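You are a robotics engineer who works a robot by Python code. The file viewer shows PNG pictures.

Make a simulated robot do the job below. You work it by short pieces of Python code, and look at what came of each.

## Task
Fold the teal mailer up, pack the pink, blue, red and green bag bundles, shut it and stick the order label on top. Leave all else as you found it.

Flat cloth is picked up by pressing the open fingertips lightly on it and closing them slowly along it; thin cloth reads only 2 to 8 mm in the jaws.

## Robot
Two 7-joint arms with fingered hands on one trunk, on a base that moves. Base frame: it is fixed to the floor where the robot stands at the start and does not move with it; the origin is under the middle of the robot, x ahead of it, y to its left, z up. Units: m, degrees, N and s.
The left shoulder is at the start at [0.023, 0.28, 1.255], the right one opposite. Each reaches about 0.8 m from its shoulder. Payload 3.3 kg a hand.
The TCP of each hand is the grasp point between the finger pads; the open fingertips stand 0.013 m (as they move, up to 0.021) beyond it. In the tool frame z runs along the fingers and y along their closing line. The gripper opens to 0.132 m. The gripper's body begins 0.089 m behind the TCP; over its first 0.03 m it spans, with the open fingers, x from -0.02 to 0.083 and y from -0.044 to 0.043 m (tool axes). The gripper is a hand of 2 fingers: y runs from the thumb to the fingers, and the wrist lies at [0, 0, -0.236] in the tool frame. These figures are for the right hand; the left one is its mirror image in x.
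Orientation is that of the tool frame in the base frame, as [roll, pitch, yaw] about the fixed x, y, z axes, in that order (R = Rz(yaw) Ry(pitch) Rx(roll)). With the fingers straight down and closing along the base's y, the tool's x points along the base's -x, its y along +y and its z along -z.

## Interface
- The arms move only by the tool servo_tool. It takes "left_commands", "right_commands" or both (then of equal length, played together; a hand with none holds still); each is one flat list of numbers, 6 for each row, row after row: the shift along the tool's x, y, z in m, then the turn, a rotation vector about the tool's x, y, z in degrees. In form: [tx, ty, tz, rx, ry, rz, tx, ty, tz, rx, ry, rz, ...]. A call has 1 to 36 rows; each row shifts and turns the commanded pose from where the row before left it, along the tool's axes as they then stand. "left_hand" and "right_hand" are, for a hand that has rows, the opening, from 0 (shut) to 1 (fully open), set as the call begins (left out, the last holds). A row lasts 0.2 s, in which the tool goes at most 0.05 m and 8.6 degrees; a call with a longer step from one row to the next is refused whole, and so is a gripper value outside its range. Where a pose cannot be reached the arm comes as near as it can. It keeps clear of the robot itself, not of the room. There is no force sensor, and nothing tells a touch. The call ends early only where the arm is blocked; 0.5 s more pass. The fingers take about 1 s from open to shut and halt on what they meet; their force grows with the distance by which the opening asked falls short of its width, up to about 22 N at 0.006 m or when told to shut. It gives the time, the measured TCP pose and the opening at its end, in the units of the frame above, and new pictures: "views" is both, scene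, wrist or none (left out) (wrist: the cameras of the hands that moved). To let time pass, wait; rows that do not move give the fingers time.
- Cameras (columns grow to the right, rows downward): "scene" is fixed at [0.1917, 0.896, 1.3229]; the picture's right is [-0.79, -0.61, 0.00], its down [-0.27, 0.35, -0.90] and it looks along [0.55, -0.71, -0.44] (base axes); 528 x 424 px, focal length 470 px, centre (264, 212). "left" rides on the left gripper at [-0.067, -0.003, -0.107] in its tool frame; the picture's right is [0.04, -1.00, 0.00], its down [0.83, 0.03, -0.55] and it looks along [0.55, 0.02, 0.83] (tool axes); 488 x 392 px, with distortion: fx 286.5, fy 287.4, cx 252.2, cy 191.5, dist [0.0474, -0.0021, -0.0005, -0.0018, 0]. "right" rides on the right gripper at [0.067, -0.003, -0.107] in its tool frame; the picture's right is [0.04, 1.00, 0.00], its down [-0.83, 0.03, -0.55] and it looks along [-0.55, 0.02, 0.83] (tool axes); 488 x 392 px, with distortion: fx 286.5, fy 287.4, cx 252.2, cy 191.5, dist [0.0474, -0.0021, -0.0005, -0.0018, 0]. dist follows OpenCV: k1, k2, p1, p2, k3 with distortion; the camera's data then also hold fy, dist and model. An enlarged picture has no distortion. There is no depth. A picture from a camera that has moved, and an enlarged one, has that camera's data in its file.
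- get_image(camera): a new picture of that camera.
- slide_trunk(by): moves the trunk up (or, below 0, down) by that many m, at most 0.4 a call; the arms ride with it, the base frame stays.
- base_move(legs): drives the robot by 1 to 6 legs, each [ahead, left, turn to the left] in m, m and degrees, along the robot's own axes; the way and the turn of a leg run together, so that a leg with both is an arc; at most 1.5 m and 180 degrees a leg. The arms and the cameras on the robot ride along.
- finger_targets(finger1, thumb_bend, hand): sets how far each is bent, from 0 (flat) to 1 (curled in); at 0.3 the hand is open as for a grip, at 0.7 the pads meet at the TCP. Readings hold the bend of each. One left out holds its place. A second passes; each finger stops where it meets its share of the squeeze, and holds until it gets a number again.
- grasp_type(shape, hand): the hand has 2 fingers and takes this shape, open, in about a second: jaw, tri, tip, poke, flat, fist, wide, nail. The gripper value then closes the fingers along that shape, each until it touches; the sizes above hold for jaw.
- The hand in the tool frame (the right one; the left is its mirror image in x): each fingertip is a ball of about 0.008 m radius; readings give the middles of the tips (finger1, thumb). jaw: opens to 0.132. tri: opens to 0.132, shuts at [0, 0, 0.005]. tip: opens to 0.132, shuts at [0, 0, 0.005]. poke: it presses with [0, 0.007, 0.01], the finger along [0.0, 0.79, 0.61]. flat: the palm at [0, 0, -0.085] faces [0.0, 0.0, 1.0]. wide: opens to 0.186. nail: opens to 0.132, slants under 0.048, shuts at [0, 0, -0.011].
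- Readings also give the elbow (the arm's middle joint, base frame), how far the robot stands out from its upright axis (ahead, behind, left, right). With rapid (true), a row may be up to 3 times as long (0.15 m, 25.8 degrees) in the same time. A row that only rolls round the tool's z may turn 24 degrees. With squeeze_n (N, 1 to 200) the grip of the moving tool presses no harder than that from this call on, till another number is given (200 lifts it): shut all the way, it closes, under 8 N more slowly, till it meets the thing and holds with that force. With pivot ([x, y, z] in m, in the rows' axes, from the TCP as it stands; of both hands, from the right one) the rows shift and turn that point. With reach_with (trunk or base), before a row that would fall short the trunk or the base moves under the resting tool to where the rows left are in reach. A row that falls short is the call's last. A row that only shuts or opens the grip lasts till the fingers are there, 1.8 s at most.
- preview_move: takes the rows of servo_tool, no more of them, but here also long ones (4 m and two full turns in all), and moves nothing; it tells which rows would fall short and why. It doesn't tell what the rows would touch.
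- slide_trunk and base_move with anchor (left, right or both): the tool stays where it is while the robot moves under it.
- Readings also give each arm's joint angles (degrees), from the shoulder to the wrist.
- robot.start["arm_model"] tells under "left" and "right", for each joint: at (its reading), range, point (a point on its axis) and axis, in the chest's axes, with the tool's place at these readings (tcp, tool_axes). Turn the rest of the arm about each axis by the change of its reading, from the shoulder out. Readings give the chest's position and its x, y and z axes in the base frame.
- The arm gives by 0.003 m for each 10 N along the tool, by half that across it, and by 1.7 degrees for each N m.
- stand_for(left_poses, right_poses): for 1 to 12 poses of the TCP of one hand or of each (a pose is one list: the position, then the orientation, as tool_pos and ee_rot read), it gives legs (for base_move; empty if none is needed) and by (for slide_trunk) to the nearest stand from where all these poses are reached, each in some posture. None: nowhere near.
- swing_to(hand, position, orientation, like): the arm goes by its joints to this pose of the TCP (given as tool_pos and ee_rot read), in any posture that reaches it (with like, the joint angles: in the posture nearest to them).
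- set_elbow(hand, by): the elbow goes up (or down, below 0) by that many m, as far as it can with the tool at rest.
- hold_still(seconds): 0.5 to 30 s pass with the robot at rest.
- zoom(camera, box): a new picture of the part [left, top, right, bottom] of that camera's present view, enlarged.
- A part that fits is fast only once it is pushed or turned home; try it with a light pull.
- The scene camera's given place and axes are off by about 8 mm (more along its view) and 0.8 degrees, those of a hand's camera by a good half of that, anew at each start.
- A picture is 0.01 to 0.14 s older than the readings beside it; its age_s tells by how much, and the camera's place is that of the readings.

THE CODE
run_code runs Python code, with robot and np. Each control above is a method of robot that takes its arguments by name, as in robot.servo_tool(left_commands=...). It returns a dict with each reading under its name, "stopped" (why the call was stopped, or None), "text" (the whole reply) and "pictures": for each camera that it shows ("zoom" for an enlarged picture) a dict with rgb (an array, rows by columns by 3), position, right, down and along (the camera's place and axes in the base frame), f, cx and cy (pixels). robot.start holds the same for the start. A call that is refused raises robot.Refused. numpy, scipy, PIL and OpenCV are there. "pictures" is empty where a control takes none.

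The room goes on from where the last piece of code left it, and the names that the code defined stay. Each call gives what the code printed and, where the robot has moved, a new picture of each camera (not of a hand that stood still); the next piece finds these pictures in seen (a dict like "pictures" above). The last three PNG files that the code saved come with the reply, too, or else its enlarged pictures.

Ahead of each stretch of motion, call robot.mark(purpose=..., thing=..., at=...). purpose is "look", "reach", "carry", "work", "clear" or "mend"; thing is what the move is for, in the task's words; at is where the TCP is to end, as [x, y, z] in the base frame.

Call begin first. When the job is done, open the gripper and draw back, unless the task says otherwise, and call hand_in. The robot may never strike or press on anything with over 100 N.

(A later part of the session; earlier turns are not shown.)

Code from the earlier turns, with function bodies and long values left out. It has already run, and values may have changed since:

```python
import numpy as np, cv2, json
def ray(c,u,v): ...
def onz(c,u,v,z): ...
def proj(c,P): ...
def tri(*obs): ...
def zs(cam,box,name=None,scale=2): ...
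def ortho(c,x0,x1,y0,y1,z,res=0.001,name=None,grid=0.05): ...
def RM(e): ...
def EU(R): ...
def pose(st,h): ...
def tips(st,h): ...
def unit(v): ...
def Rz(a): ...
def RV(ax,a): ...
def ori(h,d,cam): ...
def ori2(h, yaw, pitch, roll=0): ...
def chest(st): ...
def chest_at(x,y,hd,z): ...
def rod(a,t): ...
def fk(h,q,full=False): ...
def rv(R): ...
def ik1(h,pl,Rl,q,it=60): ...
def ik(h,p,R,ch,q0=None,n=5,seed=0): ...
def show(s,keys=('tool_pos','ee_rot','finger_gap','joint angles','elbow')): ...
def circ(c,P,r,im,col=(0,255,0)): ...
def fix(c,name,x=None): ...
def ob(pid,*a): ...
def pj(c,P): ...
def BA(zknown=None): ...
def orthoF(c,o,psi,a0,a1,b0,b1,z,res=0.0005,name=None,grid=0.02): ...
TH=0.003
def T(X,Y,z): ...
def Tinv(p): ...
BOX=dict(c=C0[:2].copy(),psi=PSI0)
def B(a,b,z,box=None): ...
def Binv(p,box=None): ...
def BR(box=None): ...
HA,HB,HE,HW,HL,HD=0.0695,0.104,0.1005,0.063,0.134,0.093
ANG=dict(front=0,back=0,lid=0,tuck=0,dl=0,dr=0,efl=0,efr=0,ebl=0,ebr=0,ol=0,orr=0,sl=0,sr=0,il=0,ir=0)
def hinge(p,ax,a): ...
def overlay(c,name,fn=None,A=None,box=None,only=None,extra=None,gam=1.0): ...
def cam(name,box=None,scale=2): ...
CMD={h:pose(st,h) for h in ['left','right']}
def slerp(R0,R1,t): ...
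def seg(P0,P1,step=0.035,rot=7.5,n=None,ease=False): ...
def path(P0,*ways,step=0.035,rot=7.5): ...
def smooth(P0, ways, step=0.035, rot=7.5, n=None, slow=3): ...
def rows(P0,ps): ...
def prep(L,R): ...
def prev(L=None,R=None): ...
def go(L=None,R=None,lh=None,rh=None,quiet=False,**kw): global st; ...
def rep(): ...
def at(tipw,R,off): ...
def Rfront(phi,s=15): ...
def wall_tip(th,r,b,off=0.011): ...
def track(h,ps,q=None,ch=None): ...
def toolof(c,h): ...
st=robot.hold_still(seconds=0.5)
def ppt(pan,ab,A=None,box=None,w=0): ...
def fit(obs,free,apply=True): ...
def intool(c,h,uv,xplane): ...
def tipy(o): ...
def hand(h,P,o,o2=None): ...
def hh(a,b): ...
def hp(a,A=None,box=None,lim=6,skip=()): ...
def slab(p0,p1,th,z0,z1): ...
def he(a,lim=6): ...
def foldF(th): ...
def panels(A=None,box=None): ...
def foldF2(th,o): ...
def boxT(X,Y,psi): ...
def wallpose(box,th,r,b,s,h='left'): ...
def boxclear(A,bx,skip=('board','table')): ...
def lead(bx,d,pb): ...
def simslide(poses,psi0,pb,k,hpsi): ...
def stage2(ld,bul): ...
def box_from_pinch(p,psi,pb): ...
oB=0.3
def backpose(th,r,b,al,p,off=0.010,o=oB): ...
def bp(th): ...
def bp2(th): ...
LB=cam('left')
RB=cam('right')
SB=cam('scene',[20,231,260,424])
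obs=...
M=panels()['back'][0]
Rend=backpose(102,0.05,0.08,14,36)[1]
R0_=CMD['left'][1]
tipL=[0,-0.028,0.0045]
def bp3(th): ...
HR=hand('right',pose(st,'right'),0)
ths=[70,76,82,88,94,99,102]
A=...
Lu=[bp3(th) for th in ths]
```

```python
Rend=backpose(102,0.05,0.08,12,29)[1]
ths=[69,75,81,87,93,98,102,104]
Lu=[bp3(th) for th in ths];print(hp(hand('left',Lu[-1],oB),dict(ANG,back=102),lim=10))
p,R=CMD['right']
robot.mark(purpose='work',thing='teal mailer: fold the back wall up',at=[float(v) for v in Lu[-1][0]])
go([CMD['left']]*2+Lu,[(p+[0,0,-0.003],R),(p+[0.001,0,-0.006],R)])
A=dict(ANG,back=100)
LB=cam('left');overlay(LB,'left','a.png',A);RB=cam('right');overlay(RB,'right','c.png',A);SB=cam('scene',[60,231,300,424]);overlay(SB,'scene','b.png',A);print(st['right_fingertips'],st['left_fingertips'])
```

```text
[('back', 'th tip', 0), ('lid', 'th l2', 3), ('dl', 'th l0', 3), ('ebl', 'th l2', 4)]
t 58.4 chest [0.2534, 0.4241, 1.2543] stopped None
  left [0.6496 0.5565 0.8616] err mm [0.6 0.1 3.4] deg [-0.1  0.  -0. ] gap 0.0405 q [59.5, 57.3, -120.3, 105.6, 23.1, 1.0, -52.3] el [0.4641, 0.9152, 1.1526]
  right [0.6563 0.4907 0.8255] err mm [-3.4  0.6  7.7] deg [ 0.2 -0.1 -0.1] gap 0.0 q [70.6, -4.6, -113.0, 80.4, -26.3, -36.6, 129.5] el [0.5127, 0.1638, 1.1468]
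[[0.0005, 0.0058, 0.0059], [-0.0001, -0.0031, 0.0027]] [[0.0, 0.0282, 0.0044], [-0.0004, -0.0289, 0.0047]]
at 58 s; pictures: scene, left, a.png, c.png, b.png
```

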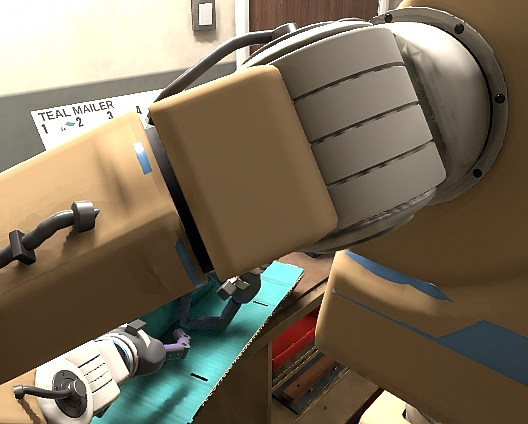

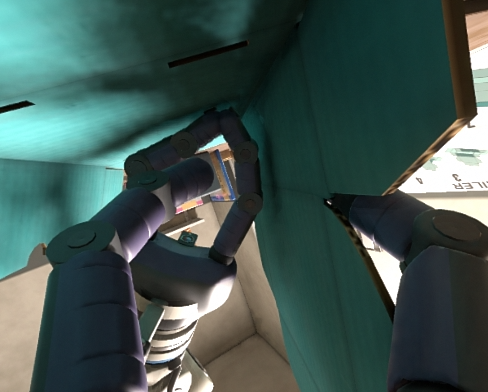

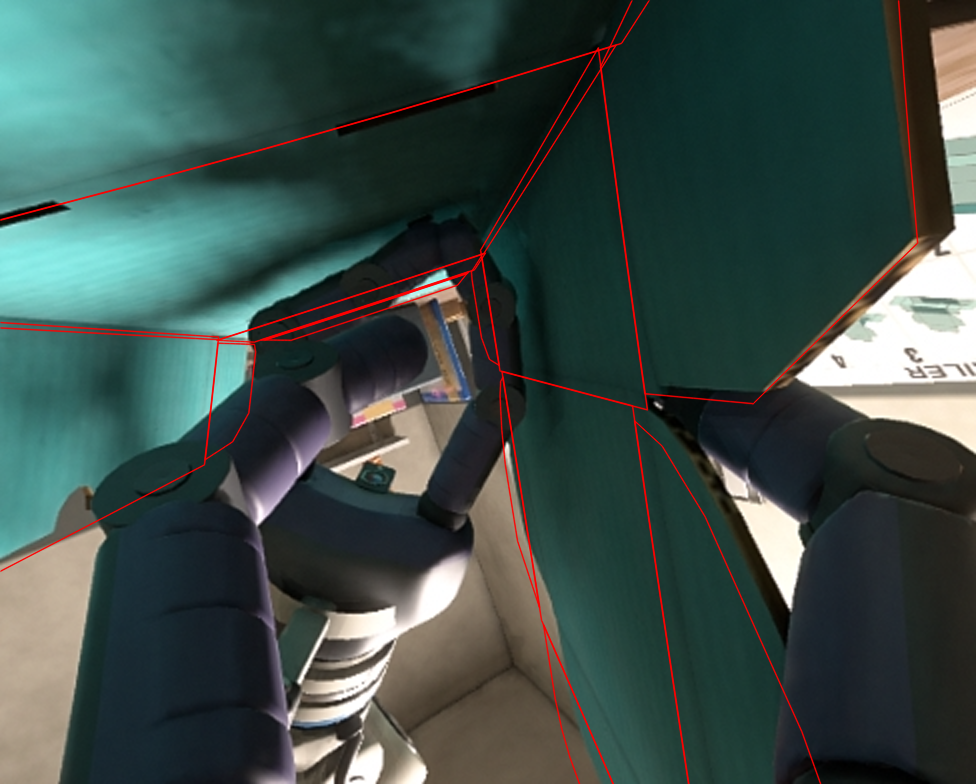

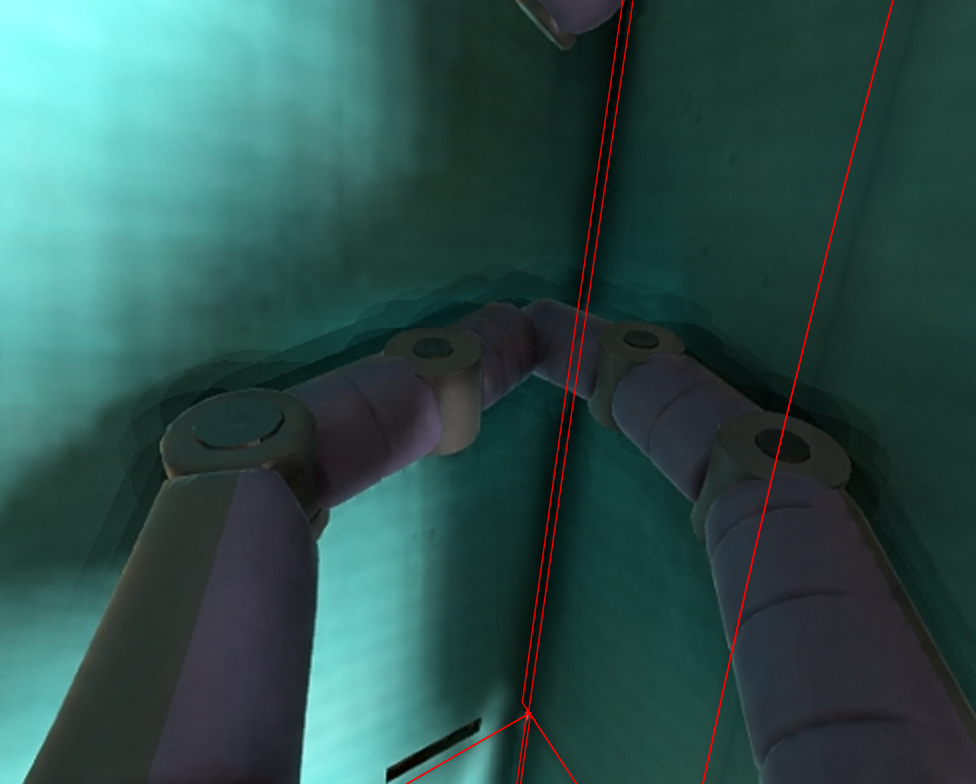

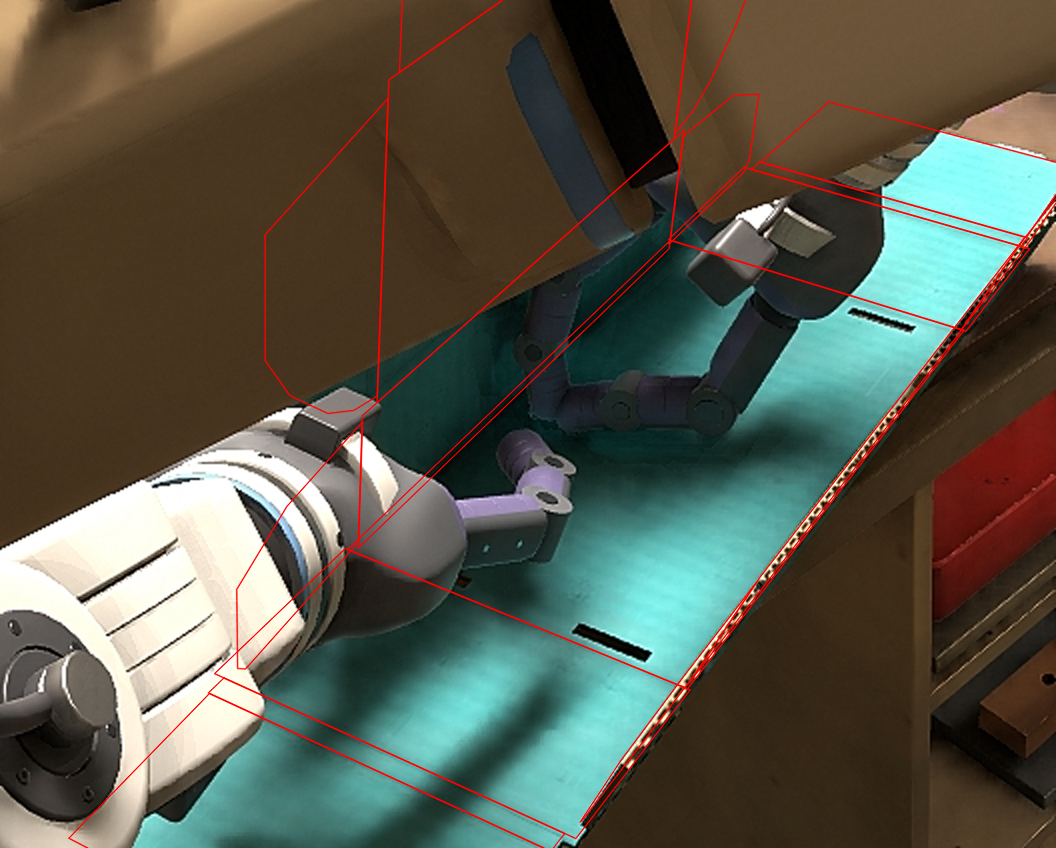

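```python
ANG.update(back=99,ebl=0)
fit([('left',LB,(765,391),'ebl',(.1275,.141)),('left',LB,(920,240),'ebl',(.114,.166)),('left',LB,(655,402),'back',(.1335,.097)),('left',LB,(494,87),'base',(.051,.0975)),('left',LB,(338,131),'base',(.022,.0975)),('left',LB,(66,205),'base',(-.022,.0975)),
('scene',SB,(576,628),'base',(-.022,.0975)),('scene',SB,(648,657),'base',(-.051,.0975)),('scene',SB,(850,311),'base',(-.022,-.0975)),('right',RB,(481,718),'base',(.051,-.0955)),('right',RB,(387,768),'base',(.022,-.0955))],['x','y','psi','back','ebl'])
robot.mark(purpose='work',thing='teal mailer: set the back crease',at=[float(v) for v in CMD['left'][0]])
st=robot.hold_still(seconds=3)
def earpose(h,wall,eps,L,r,pitch,o,yaw=0,lam=None,off=0.011):
    s=1 if h=='left' else -1;w=1 if wall=='back' else -1;t=np.radians(ANG[wall] if lam is None else lam)
    er=np.array([w*np.cos(t),0,np.sin(t)]);n=np.array([-w*np.sin(t),0,np.cos(t)]);bb=np.array([0,s,0]);e=np.radians(eps)
    tip=np.array([w*HA,s*HE,-TH/2])+r*er+L*(bb*np.cos(e)+n*np.sin(e))+(off-TH/2)*(bb*np.sin(e)-n*np.cos(e))
    R=ori2(h,BOX['psi']-s*90+yaw,pitch,180);sg=1 if (R[:,1]@BR()[:,0])*w>0 else -1
    return at(B(*tip),R,[0,sg*tipy(o),0.005])
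Rrel=backpose(72,0.05,0.08,14,32)[1];Rc=CMD['left'][1]
def rel(th,b,f):
    t=np.radians(th);return at(B(HA+0.05*np.cos(t)+0.011*np.sin(t),b,0.05*np.sin(t)-0.011*np.cos(t)),slerp(Rc,Rrel,f),tipL)
Lr=[rel(th,b,f) for th,b,f in [(95,.08,.2),(84,.081,.45),(73,.083,.7),(62,.086,.9),(53,.091,1),(46,.1,1)]]
e0=earpose('left','back',-8,0.05,0.04,36,oB,lam=47)
Lr+=smooth(Lr[-1],[e0],step=0.02,slow=1)
print(ik('left',*e0,chest(st),q0=st['left_joint angles'],n=1))
for P,th in zip(Lr,[95,84,73,62,53]+[48]*10): a=hand('left',P,oB);print(hp(a,dict(ANG,back=th)),he(a))
prev(Lr)
```

```text
delta {'x': np.float64(-1.0), 'y': np.float64(0.9), 'psi': np.float64(-0.2), 'back': np.float64(-1.6), 'ebl': np.float64(6.6)} res mm [ 0.1  1.7  0.1  0.7  0.   1.4  2.3  1.1  1.1  1.8  0.1  2.5 -0.2  0.1  0.3  0.5  1.2 -0.7 -0.3 -0.8 -0.1 -0.7]
{'c': array([0.6234, 0.4724]), 'psi': np.float64(10.813173533971868)} [ 0.0405 -0.0848  0.    ] {'front': 63.6, 'back': 97.4, 'ebl': 6.6}
(54, array([ 47,  57, -79,  79, -30,  30, -55]), array([0.45, 0.92, 1.14]))
[('back', 'th tip', 2), ('lid', 'th l2', 4), ('dl', 'th l0', 4), ('ebl', 'th l2', 5)] []
[('back', 'th tip', 1), ('lid', 'th l2', 3), ('dl', 'th l0', 2), ('ebl', 'th l2', 3)] []
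[('back', 'th tip', 1), ('lid', 'th l2', 3), ('dl', 'th l0', 2), ('ebl', 'th l2', 2)] []
[('back', 'th l2', 1), ('lid', 'th l2', 3), ('dl', 'th l1', 2), ('ebl', 'th l2', 1)] []
[('back', 'th l2', 0), ('lid', 'th l2', 4), ('dl', 'th l1', 1), ('ebl', 'th l2', 0)] []
[('back', 'th l2', 2), ('dl', 'th l1', 5), ('ebl', 'th l2', 2)] []
[('ebl', 'th l2', 5)] []
[] []
[] []
[] []
10 rows | every row is in reach
left fingertips at the last pose, as now bent (base frame): [[0.647, 0.629, 0.83], [0.702, 0.639, 0.83]]
at 61 s; pictures: scene
```

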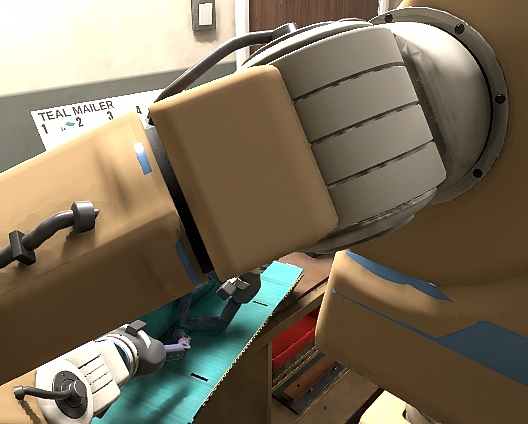

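```python
robot.mark(purpose='reach',thing='teal mailer: left back ear',at=[float(v) for v in e0[0]])
go(Lr)
ANG.update(back=47,ebl=3)
LB=cam('left');overlay(LB,'left','a.png',gam=0.7);RB=cam('right');overlay(RB,'right','c.png',gam=0.7);SB=cam('scene',[60,231,300,424]);overlay(SB,'scene','b.png',gam=0.7);
```

```text
t 64.6 chest [0.2536, 0.4244, 1.2543] stopped None
  left [0.6738 0.637  0.8319] err mm [-0.3 -0.5 -0.8] deg [0.  0.  0.1] gap 0.0408 q [70.3, 57.0, -120.7, 83.4, -0.5, 31.3, -36.8] el [0.4803, 0.9132, 1.1768]
  right [0.6575 0.491  0.826 ] err mm [-2.2  0.9  8.2] deg [ 0.2 -0.1 -0.2] gap 0.0 q [70.6, -4.6, -113.0, 80.3, -26.1, -36.6, 129.4] el [0.5127, 0.1638, 1.1468]
at 65 s; pictures: scene, left, a.png, c.png, b.png
```

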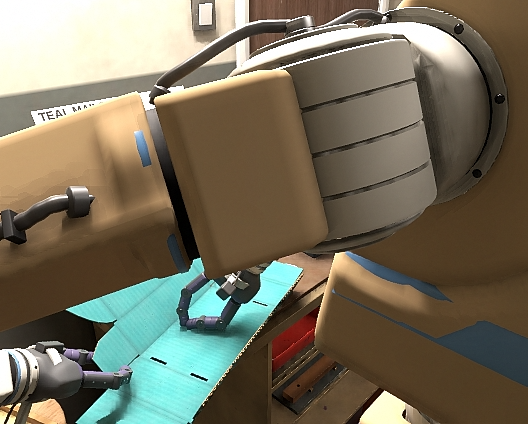

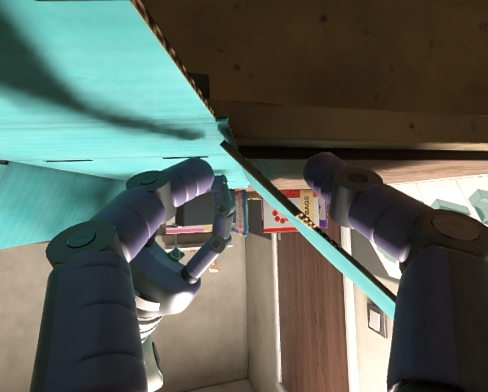

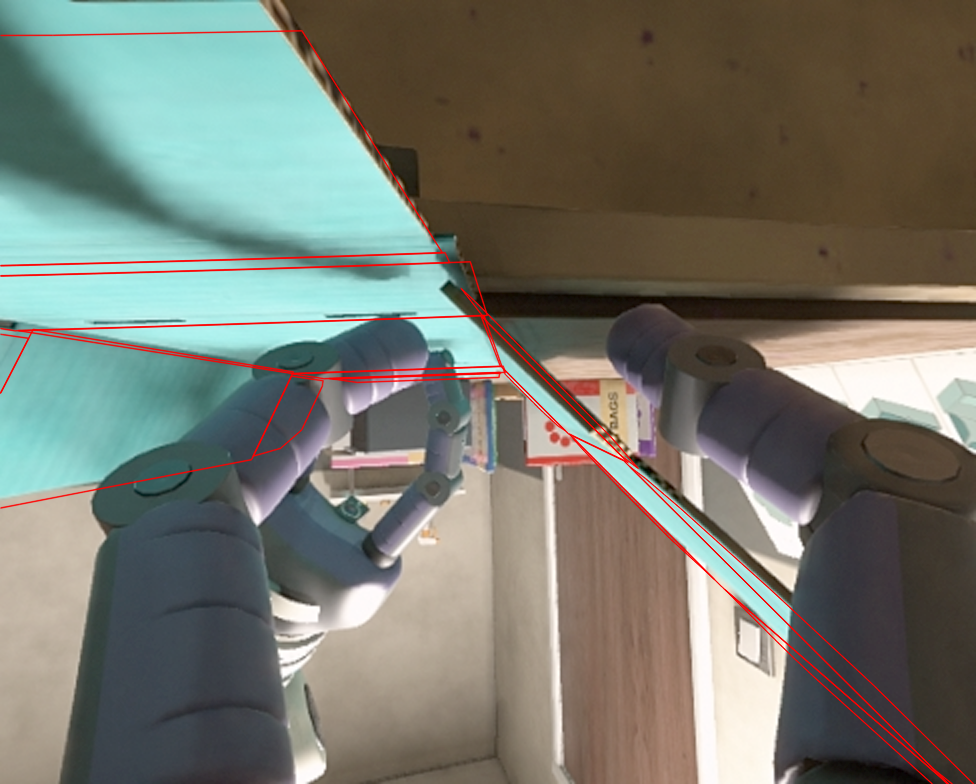

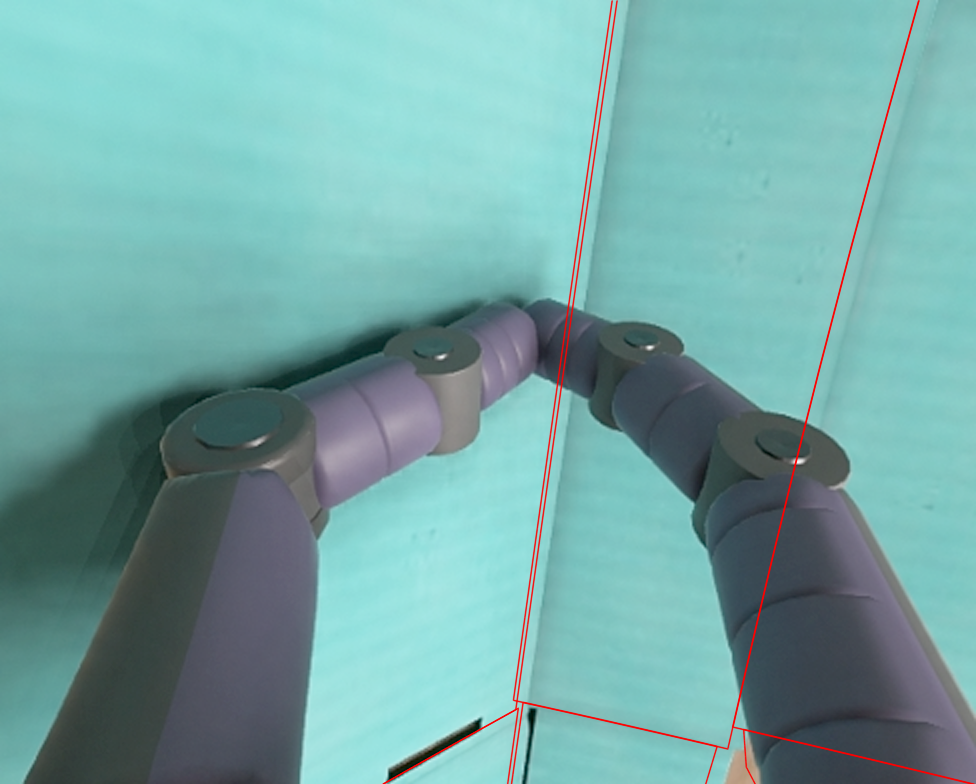

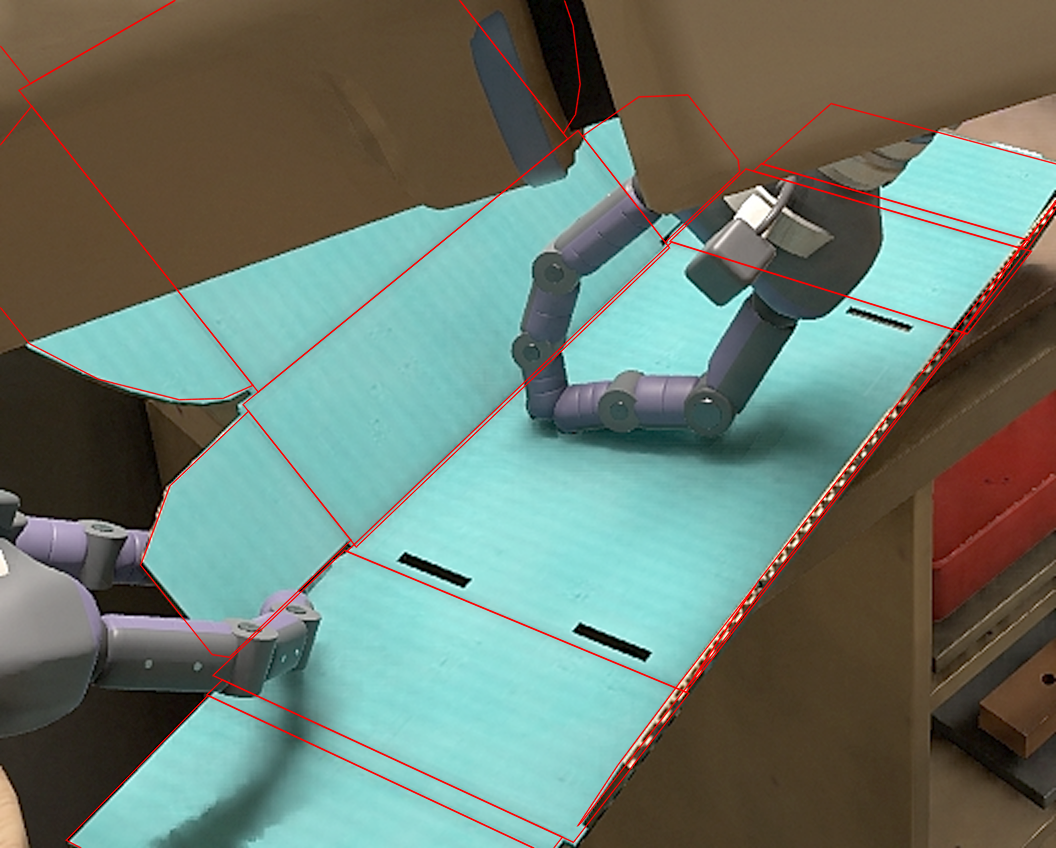

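```python
ANG.update(lid=-4,ebl=3)
HR=hand('right',pose(st,'right'),0)
def ebp(e): return earpose('left','back',e,np.interp(e,[0,150],[.051,.047]),np.interp(e,[0,90],[.04,.031]),np.interp(e,[0,90],[36,30]),oB)
def efp(e): return earpose('left','front',e,np.interp(e,[0,150],[.051,.047]),np.interp(e,[0,90],[.038,.031]),np.interp(e,[0,90],[36,30]),oB)
for e in [0,30,60,90,120,140,152]:
    a=hand('left',ebp(e),oB);A=dict(ANG,ebl=e);print('b',e,hh(a,HR),hp(a,A,lim=8),hp(HR,A,lim=15,skip=('base',)))
for e in [-8,0,30,60,90,120,140,152]:
    a=hand('left',efp(e),oB);A=dict(ANG,ebl=70,efl=max(e,0));print('f',e,hh(a,HR),hp(a,A,lim=8),hp(HR,A,lim=15,skip=('base',)))
E1=[ebp(e) for e in [0,12,26,42,58,74,90,106,121,135,146,152]]
E1b=[ebp(e) for e in [140,120,98,76,58]]
prev(E1+E1b)
```

```text
b 0 (121, 'f1 tip', 'f1 tip') [('ebl', 'th l2', -2)] []
b 30 (122, 'f1 tip', 'f1 tip') [('ebl', 'th tip', 0)] []
b 60 (98, 'f1 tip', 'cam') [('ebl', 'th tip', 0)] []
b 90 (74, 'f1 tip', 'cam') [('ebl', 'th tip', 0)] []
b 120 (60, 'f1 l2', 'cam') [('ebl', 'th tip', 0)] []
b 140 (48, 'th tip', 'f1 l2') [('ebl', 'th tip', 0)] []
b 152 (42, 'th tip', 'f1 l2') [('ebl', 'th tip', 0)] []
f -8 (114, 'th tip', 'cam') [('efl', 'f1 tip', 7)] []
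f 0 (113, 'th tip', 'cam') [('efl', 'f1 tip', 0)] []
f 30 (108, 'f1 tip', 'cam') [('efl', 'f1 tip', 0)] []
f 60 (89, 'f1 tip', 'cam') [('efl', 'f1 tip', 0)] []
f 90 (69, 'f1 tip', 'cam') [('efl', 'f1 tip', 0), ('ebl', 'th l2', 2)] []
f 120 (54, 'f1 l2', 'cam') [('efl', 'f1 tip', 0), ('ebl', 'th l1', 2)] []
f 140 (50, 'f1 l2', 'cam') [('efl', 'f1 tip', 0), ('ebl', 'th l0', 6)] []
f 152 (48, 'th tip', 'th l1') [('efl', 'f1 tip', 0)] []
17 rows | every row is in reach
left fingertips at the last pose, as now bent (base frame): [[0.607, 0.607, 0.862], [0.662, 0.618, 0.862]]
at 65 s; pictures: scene
```

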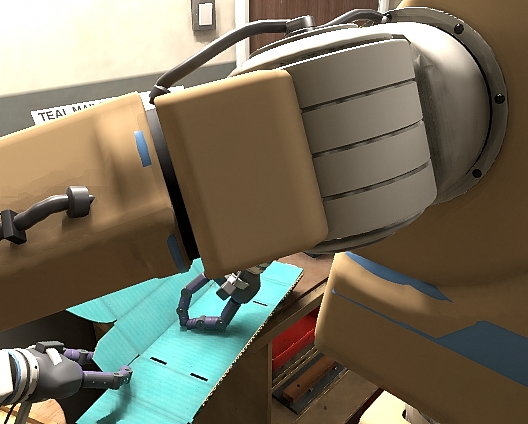

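```python
robot.mark(purpose='work',thing='teal mailer: fold the left back ear in',at=[float(v) for v in E1[-1][0]])
go(E1)
A=dict(ANG,ebl=145)
LB=cam('left');overlay(LB,'left','a.png',A,gam=0.7);SB=cam('scene',[60,231,300,424]);overlay(SB,'scene','b.png',A,gam=0.7);
```

```text
t 67.3 chest [0.2535, 0.4242, 1.2546] stopped None
  left [0.649  0.5472 0.8582] err mm [-1.3  0.7  0.6] deg [-0.3  0.1 -0.1] gap 0.0411 q [68.0, 53.2, -118.8, 95.2, 4.9, 19.4, -34.3] el [0.4905, 0.8971, 1.1651]
  right [0.6578 0.491  0.8259] err mm [-1.9  0.9  8.1] deg [ 0.2 -0.1 -0.2] gap 0.0 q [70.6, -4.6, -113.1, 80.2, -26.0, -36.6, 129.3] el [0.5127, 0.1638, 1.1468]
at 67 s; pictures: scene, left, a.png, b.png
```

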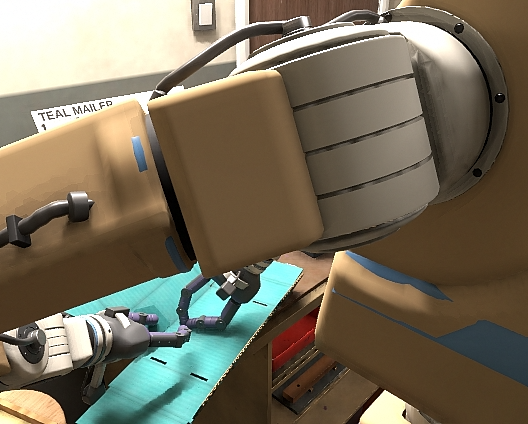

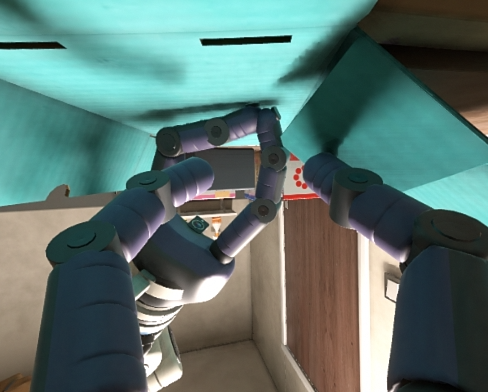

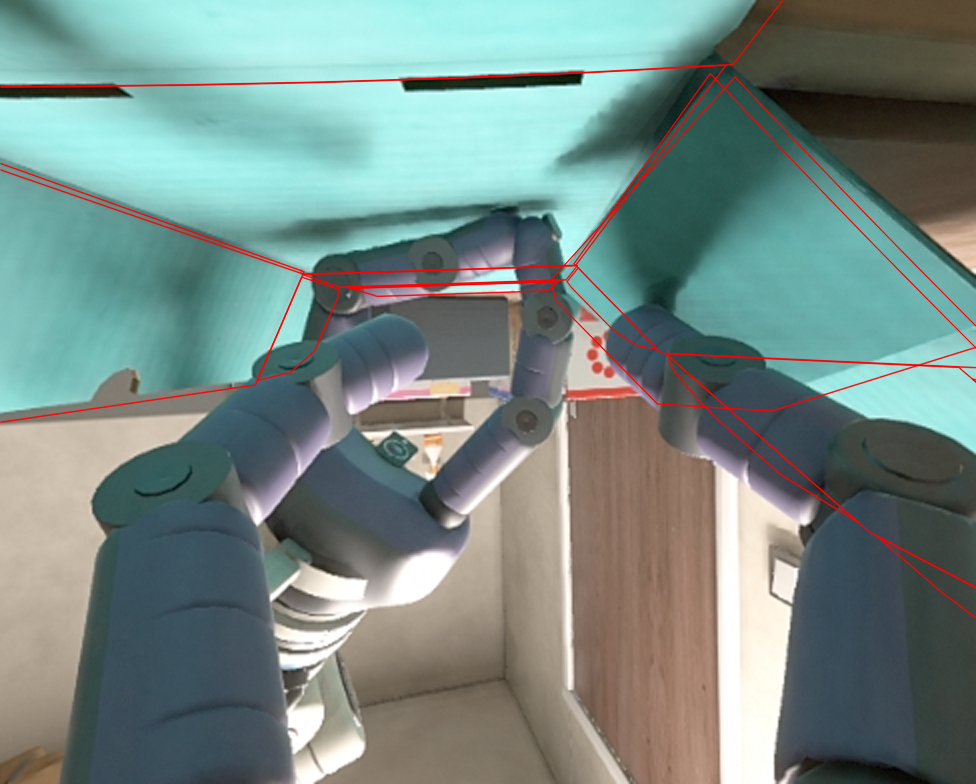

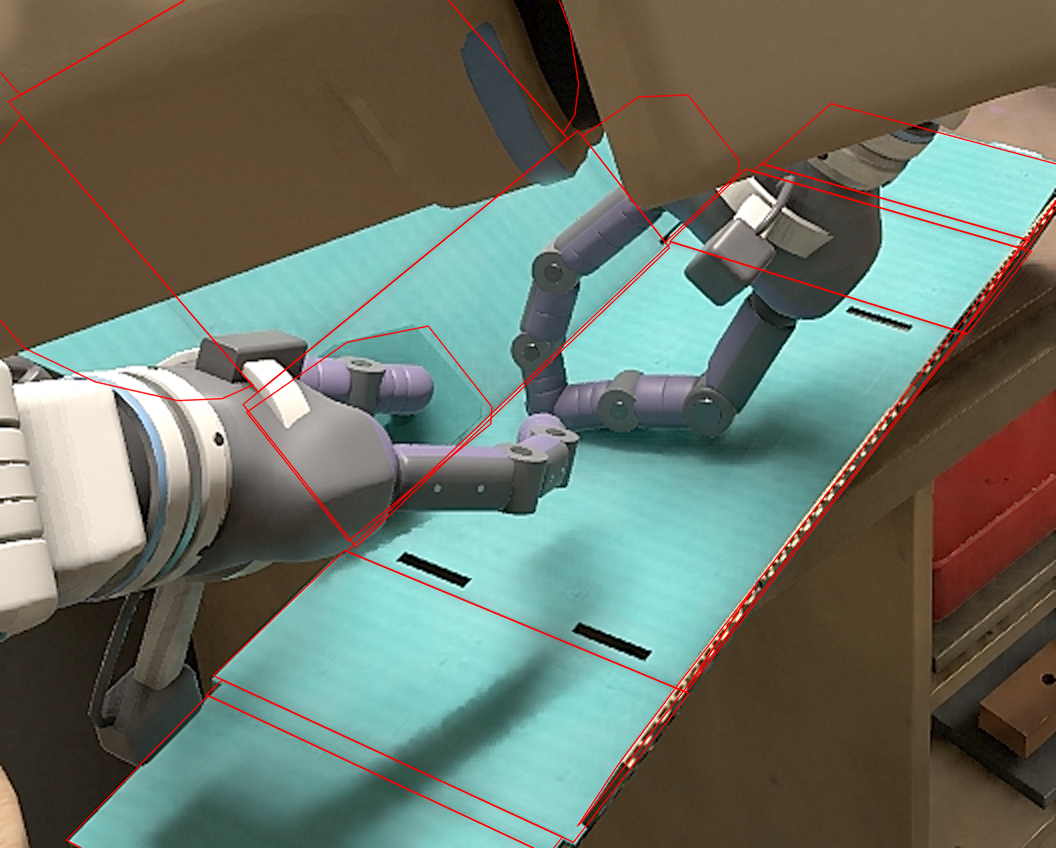

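```python
f0=efp(-9)
rnd=(earpose('left','front',8,0.085,0.045,36,oB)[0],f0[1])
E2a=[ebp(e) for e in [138,116,92,70]]
E2a+=smooth(E2a[-1],[(E2a[-1][0]+BR()@np.array([-0.02,0.035,0]),E2a[-1][1]),rnd,(earpose('left','front',-10,0.07,0.04,36,oB)[0],f0[1]),f0],step=0.022,slow=1)
A=dict(ANG,ebl=72)
print([hp(hand('left',P,oB),A,lim=4) for P in E2a[3:]])
E2=[efp(e) for e in [2,14,28,43,58,74,90,106,121,135,146,152]]
r=robot.preview_move(left_commands=rows(CMD['left'],E2a+E2));print(len(E2a),r['text'])
```

```text
[[('ebl', 'th tip', 2)], [], [], [], [], [], [], [], []]
12 every row is in reach
left fingertips at the last pose, as now bent (base frame): [[0.556, 0.524, 0.853], [0.611, 0.536, 0.853]]
at 67 s; pictures: scene
```

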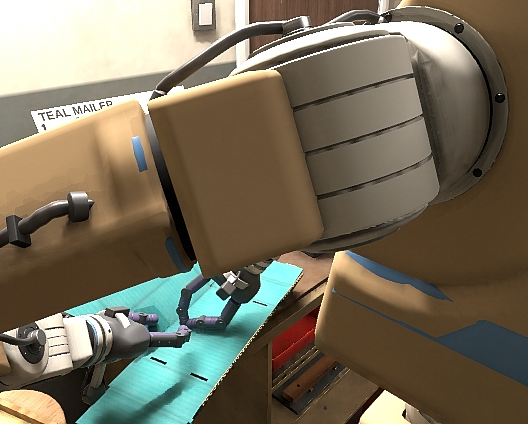

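```python
robot.mark(purpose='reach',thing='teal mailer: left front ear',at=[float(v) for v in f0[0]])
go(E2a)
A=dict(ANG,ebl=72)
LB=cam('left');overlay(LB,'left','a.png',A,gam=0.7);SB=cam('scene',[60,231,300,424]);overlay(SB,'scene','b.png',A,gam=0.7);
```

```text
t 70.1 chest [0.2522, 0.4243, 1.2567] stopped None
  left [0.5211 0.6092 0.8409] err mm [-0.9  0.  -0. ] deg [-0.1  0.2 -0.3] gap 0.0409 q [58.5, 71.8, -119.9, 115.3, 2.0, 10.2, -51.3] el [0.4116, 0.9584, 1.1844]
  right [0.6579 0.491  0.8258] err mm [-1.8  0.9  8. ] deg [ 0.2 -0.1 -0.2] gap 0.0 q [70.3, -4.7, -113.4, 79.6, -25.5, -36.3, 129.0] el [0.5113, 0.1633, 1.1427]
at 70 s; pictures: scene, left, a.png, b.png
```

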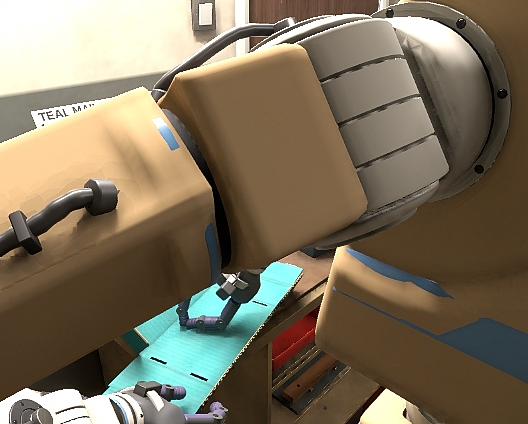

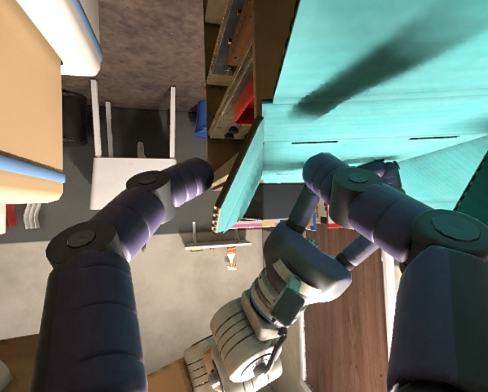

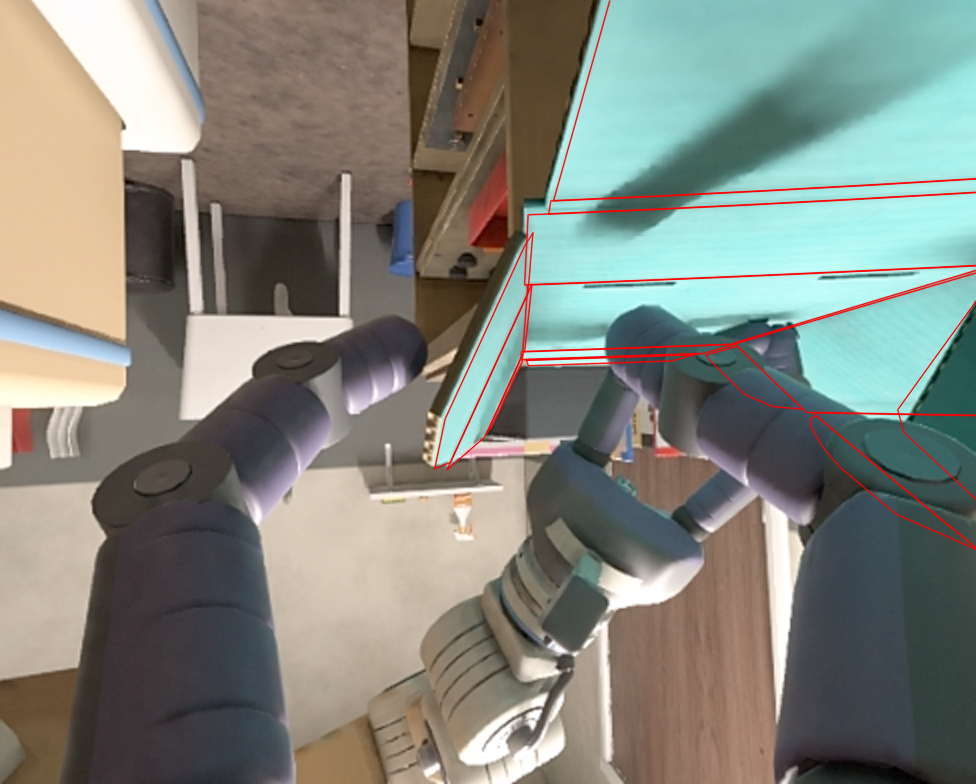

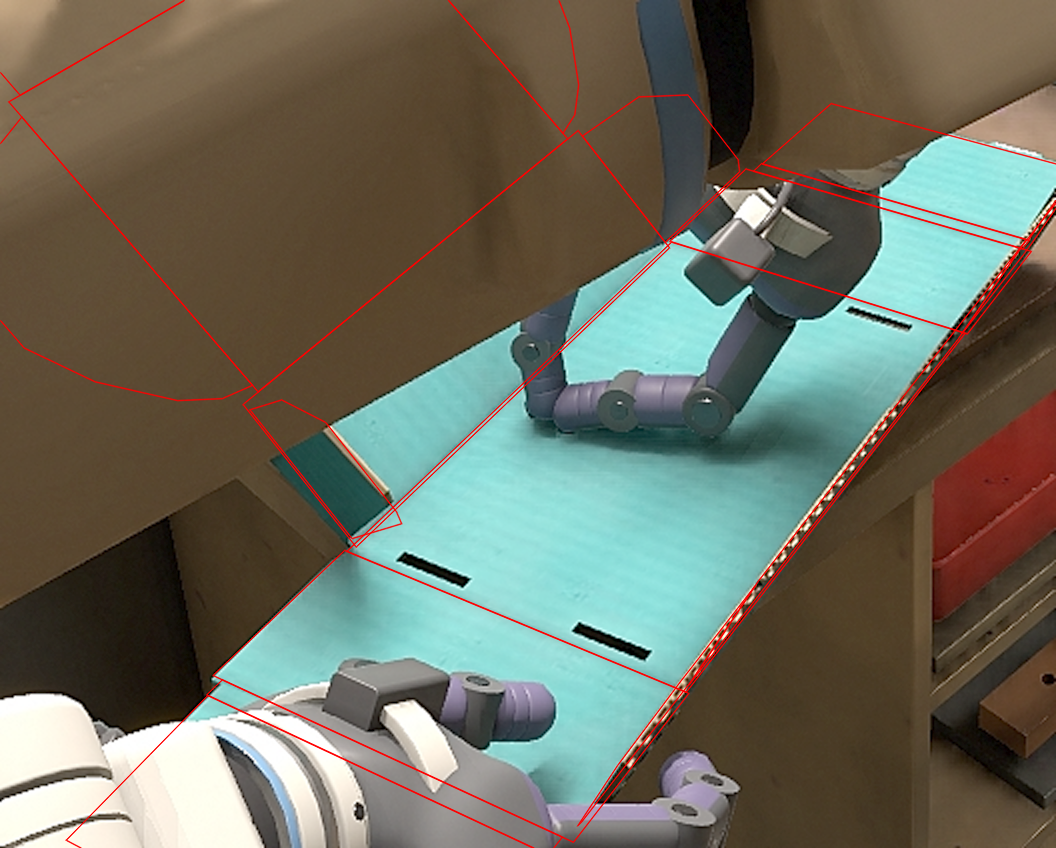

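```python
def flappose(h,phi,r,pitch,o,a=0.0,off=0.011,yaw=0):
    s=1 if h=='left' else -1;t=np.radians(phi)
    tip=np.array([a,s*(HB+r*np.cos(t)+(off-TH/2)*np.sin(t)),-TH/2+r*np.sin(t)-(off-TH/2)*np.cos(t)])
    R=ori2(h,BOX['psi']-s*90+yaw,pitch,180);return at(B(*tip),R,[0,0,0.005])
E3=[efp(e) for e in [138,116,92,72]]
preF=flappose('left',0,0.152,10,oB,off=0.024)
E3+=smooth(E3[-1],[(B(-0.01,0.2,0.04),ori2('left',BOX['psi']-90,22,180)),(B(0,0.262,0.02),ori2('left',BOX['psi']-90,14,180)),preF],step=0.035,slow=2)
A=dict(ANG,ebl=77,efl=75,back=42)
print([hp(hand('left',P,oB),A,lim=5) for P in E3[3:]])
Fi=[flappose('left',0,r,p,oB,off=o) for r,p,o in [(.125,9,.024),(.097,8,.023),(.07,8,.02),(.055,8,.014)]]
Fu=[flappose('left',f,np.interp(f,[0,90],[.053,.05]),np.interp(f,[0,90],[8,18]),oB) for f in [5,13,23,34,45,56,67,77,85,91,94]]
print([he(hand('left',P,oB),12) for P in Fi+Fu],hh(hand('left',Fu[-1],oB),HR),hp(HR,dict(A,ol=92),lim=20,skip=('base',)))
r=robot.preview_move(left_commands=rows(CMD['left'],(E2+E3+Fi+Fu)[1::2]));print(r['text'],track('left',E2+E3+Fi+Fu))
```

```text
[[('efl', 'f1 tip', 3)], [], [], [], [], [], []]
[[], [], [], [], [], [], [], [], [], [], [], [], [], [], []] (69, 'f1 tip', 'cam') [('back', 'f1 tip', 18)]
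every row is in reach
left fingertips at the last pose, as now bent (base frame): [[0.574, 0.578, 0.862], [0.629, 0.59, 0.862]] (array([ 27.,  61., -71.,  92., -11.,  35., -55.]), 29, np.float64(0.0001), array([0.4 , 0.93, 1.11]))
at 70 s; pictures: scene
```

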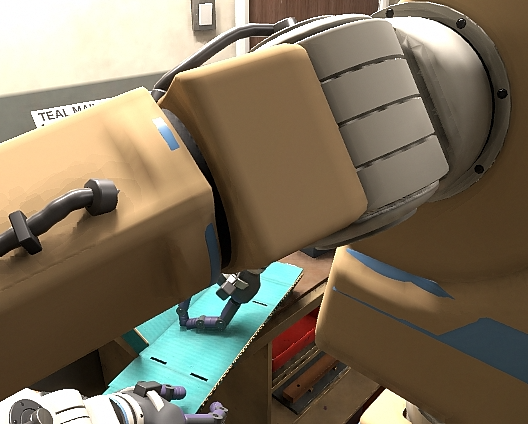

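```python
robot.mark(purpose='work',thing='teal mailer: fold the left front ear in',at=[float(v) for v in E2[-1][0]])
go(E2,quiet=True)
LE=cam('left')
robot.mark(purpose='reach',thing='teal mailer: left side wall',at=[float(v) for v in preF[0]])
go(E3)
ANG.update(ebl=77,efl=74,back=42,front=60)
overlay(LE,'left','c.png',dict(ANG,efl=148),gam=0.7)
LB=cam('left');overlay(LB,'left','a.png',gam=0.7);SB=cam('scene',[60,231,300,424]);overlay(SB,'scene','b.png',gam=0.7);
```

```text
t 75.3 chest [0.253, 0.4241, 1.2549] stopped None
  left [0.5738 0.7302 0.7901] err mm [-0.6  1.6  0. ] deg [-0.2 -0.  -0.3] gap 0.0399 q [19.1, 45.1, -77.9, 32.0, 28.0, 87.2, -34.8] el [0.3922, 0.8781, 1.0434]
  right [0.6578 0.4918 0.825 ] err mm [-1.9  1.7  7.2] deg [ 0.2 -0.3  0. ] gap 0.0 q [70.5, -4.6, -113.2, 80.0, -25.8, -36.4, 129.2] el [0.5104, 0.1607, 1.1459]
at 75 s; pictures: scene, left, c.png, a.png, b.png
```

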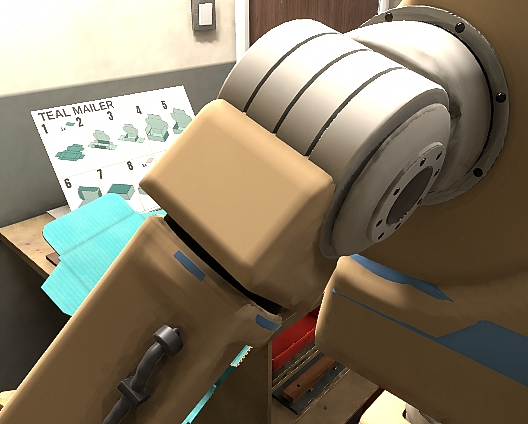

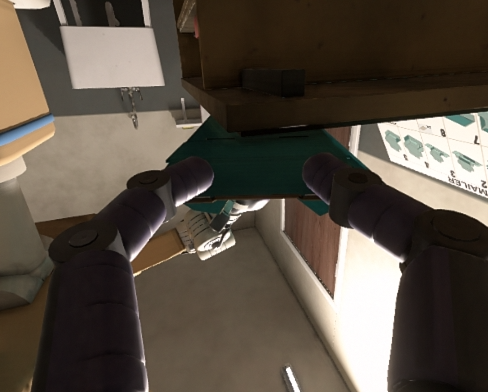

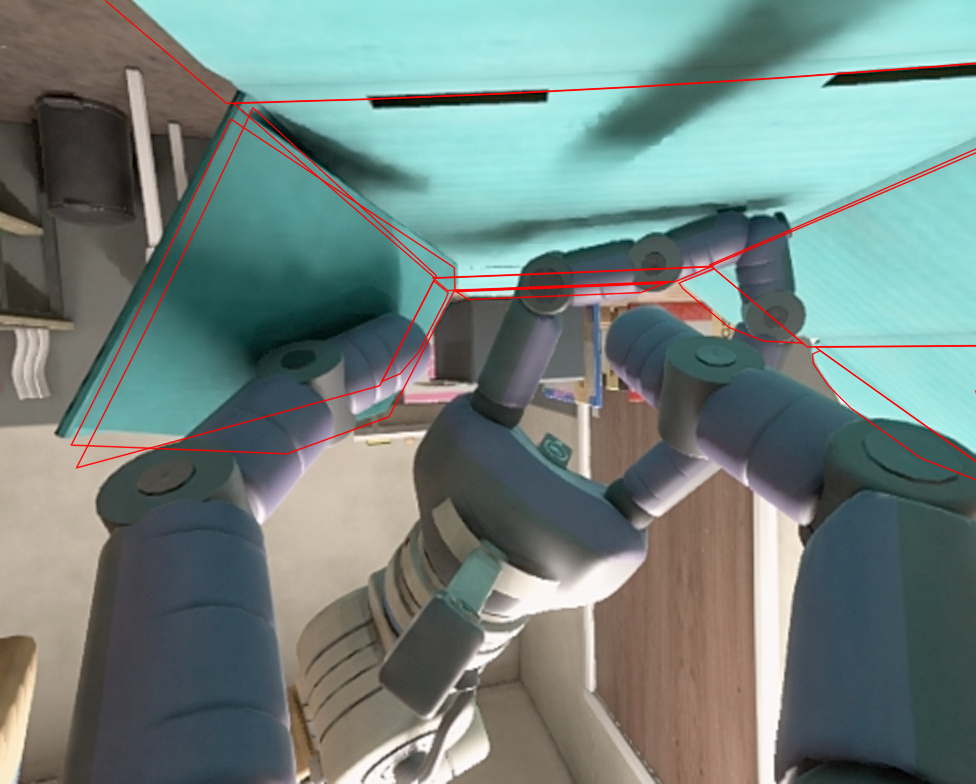

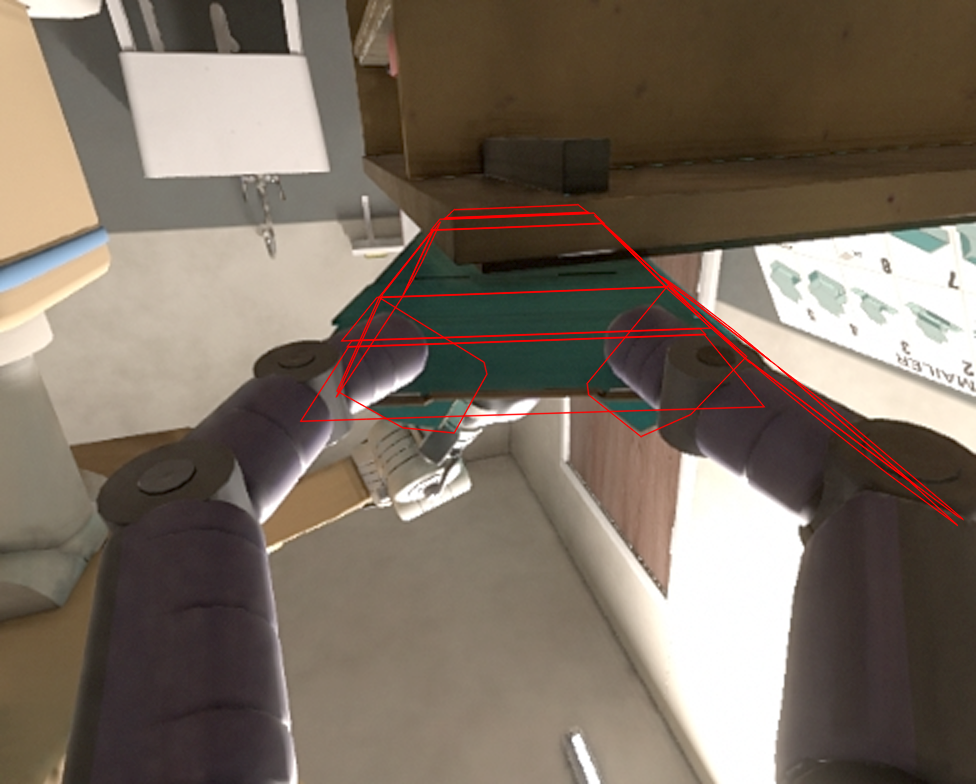

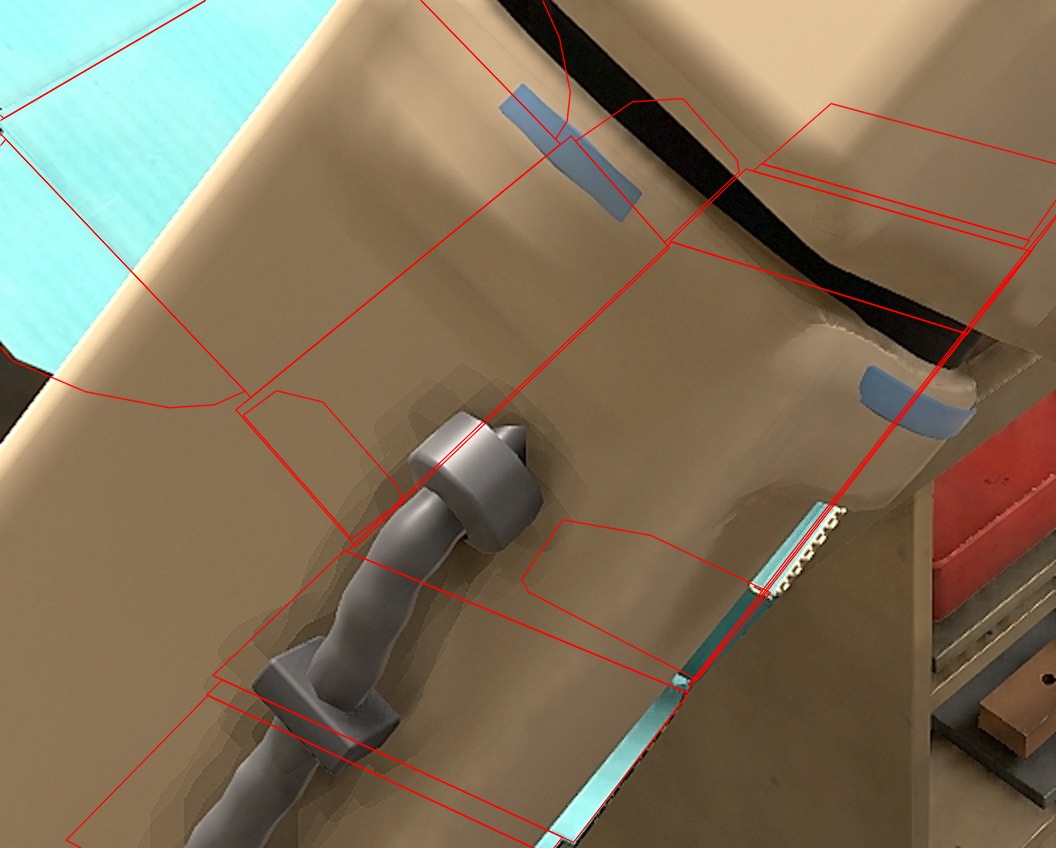

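```python
robot.mark(purpose='work',thing='teal mailer: fold the left side wall up',at=[float(v) for v in Fu[-1][0]])
go(Fi+Fu)
ANG.update(front=56);A=dict(ANG,ol=93,ebl=92,efl=92)
LB=cam('left');overlay(LB,'left','a.png',A,gam=0.7);SB=cam('scene',[60,231,300,424]);overlay(SB,'scene','b.png',A,gam=0.7);RB=cam('right');overlay(RB,'right','c.png',A,gam=0.7);
```

```text
t 78.7 chest [0.2531, 0.4243, 1.2548] stopped None
  left [0.6015 0.5853 0.8634] err mm [-0.4  0.2 -0.4] deg [ 0.  -0.   0.2] gap 0.0406 q [56.6, 60.2, -119.8, 93.7, 21.3, 32.9, -39.0] el [0.4504, 0.9271, 1.1494]
  right [0.6581 0.4917 0.8249] err mm [-1.6  1.6  7.1] deg [ 0.1 -0.3 -0.2] gap 0.0 q [70.5, -4.6, -113.2, 80.0, -25.8, -36.5, 129.2] el [0.5104, 0.1607, 1.1459]
at 79 s; pictures: scene, left, a.png, b.png, c.png
```

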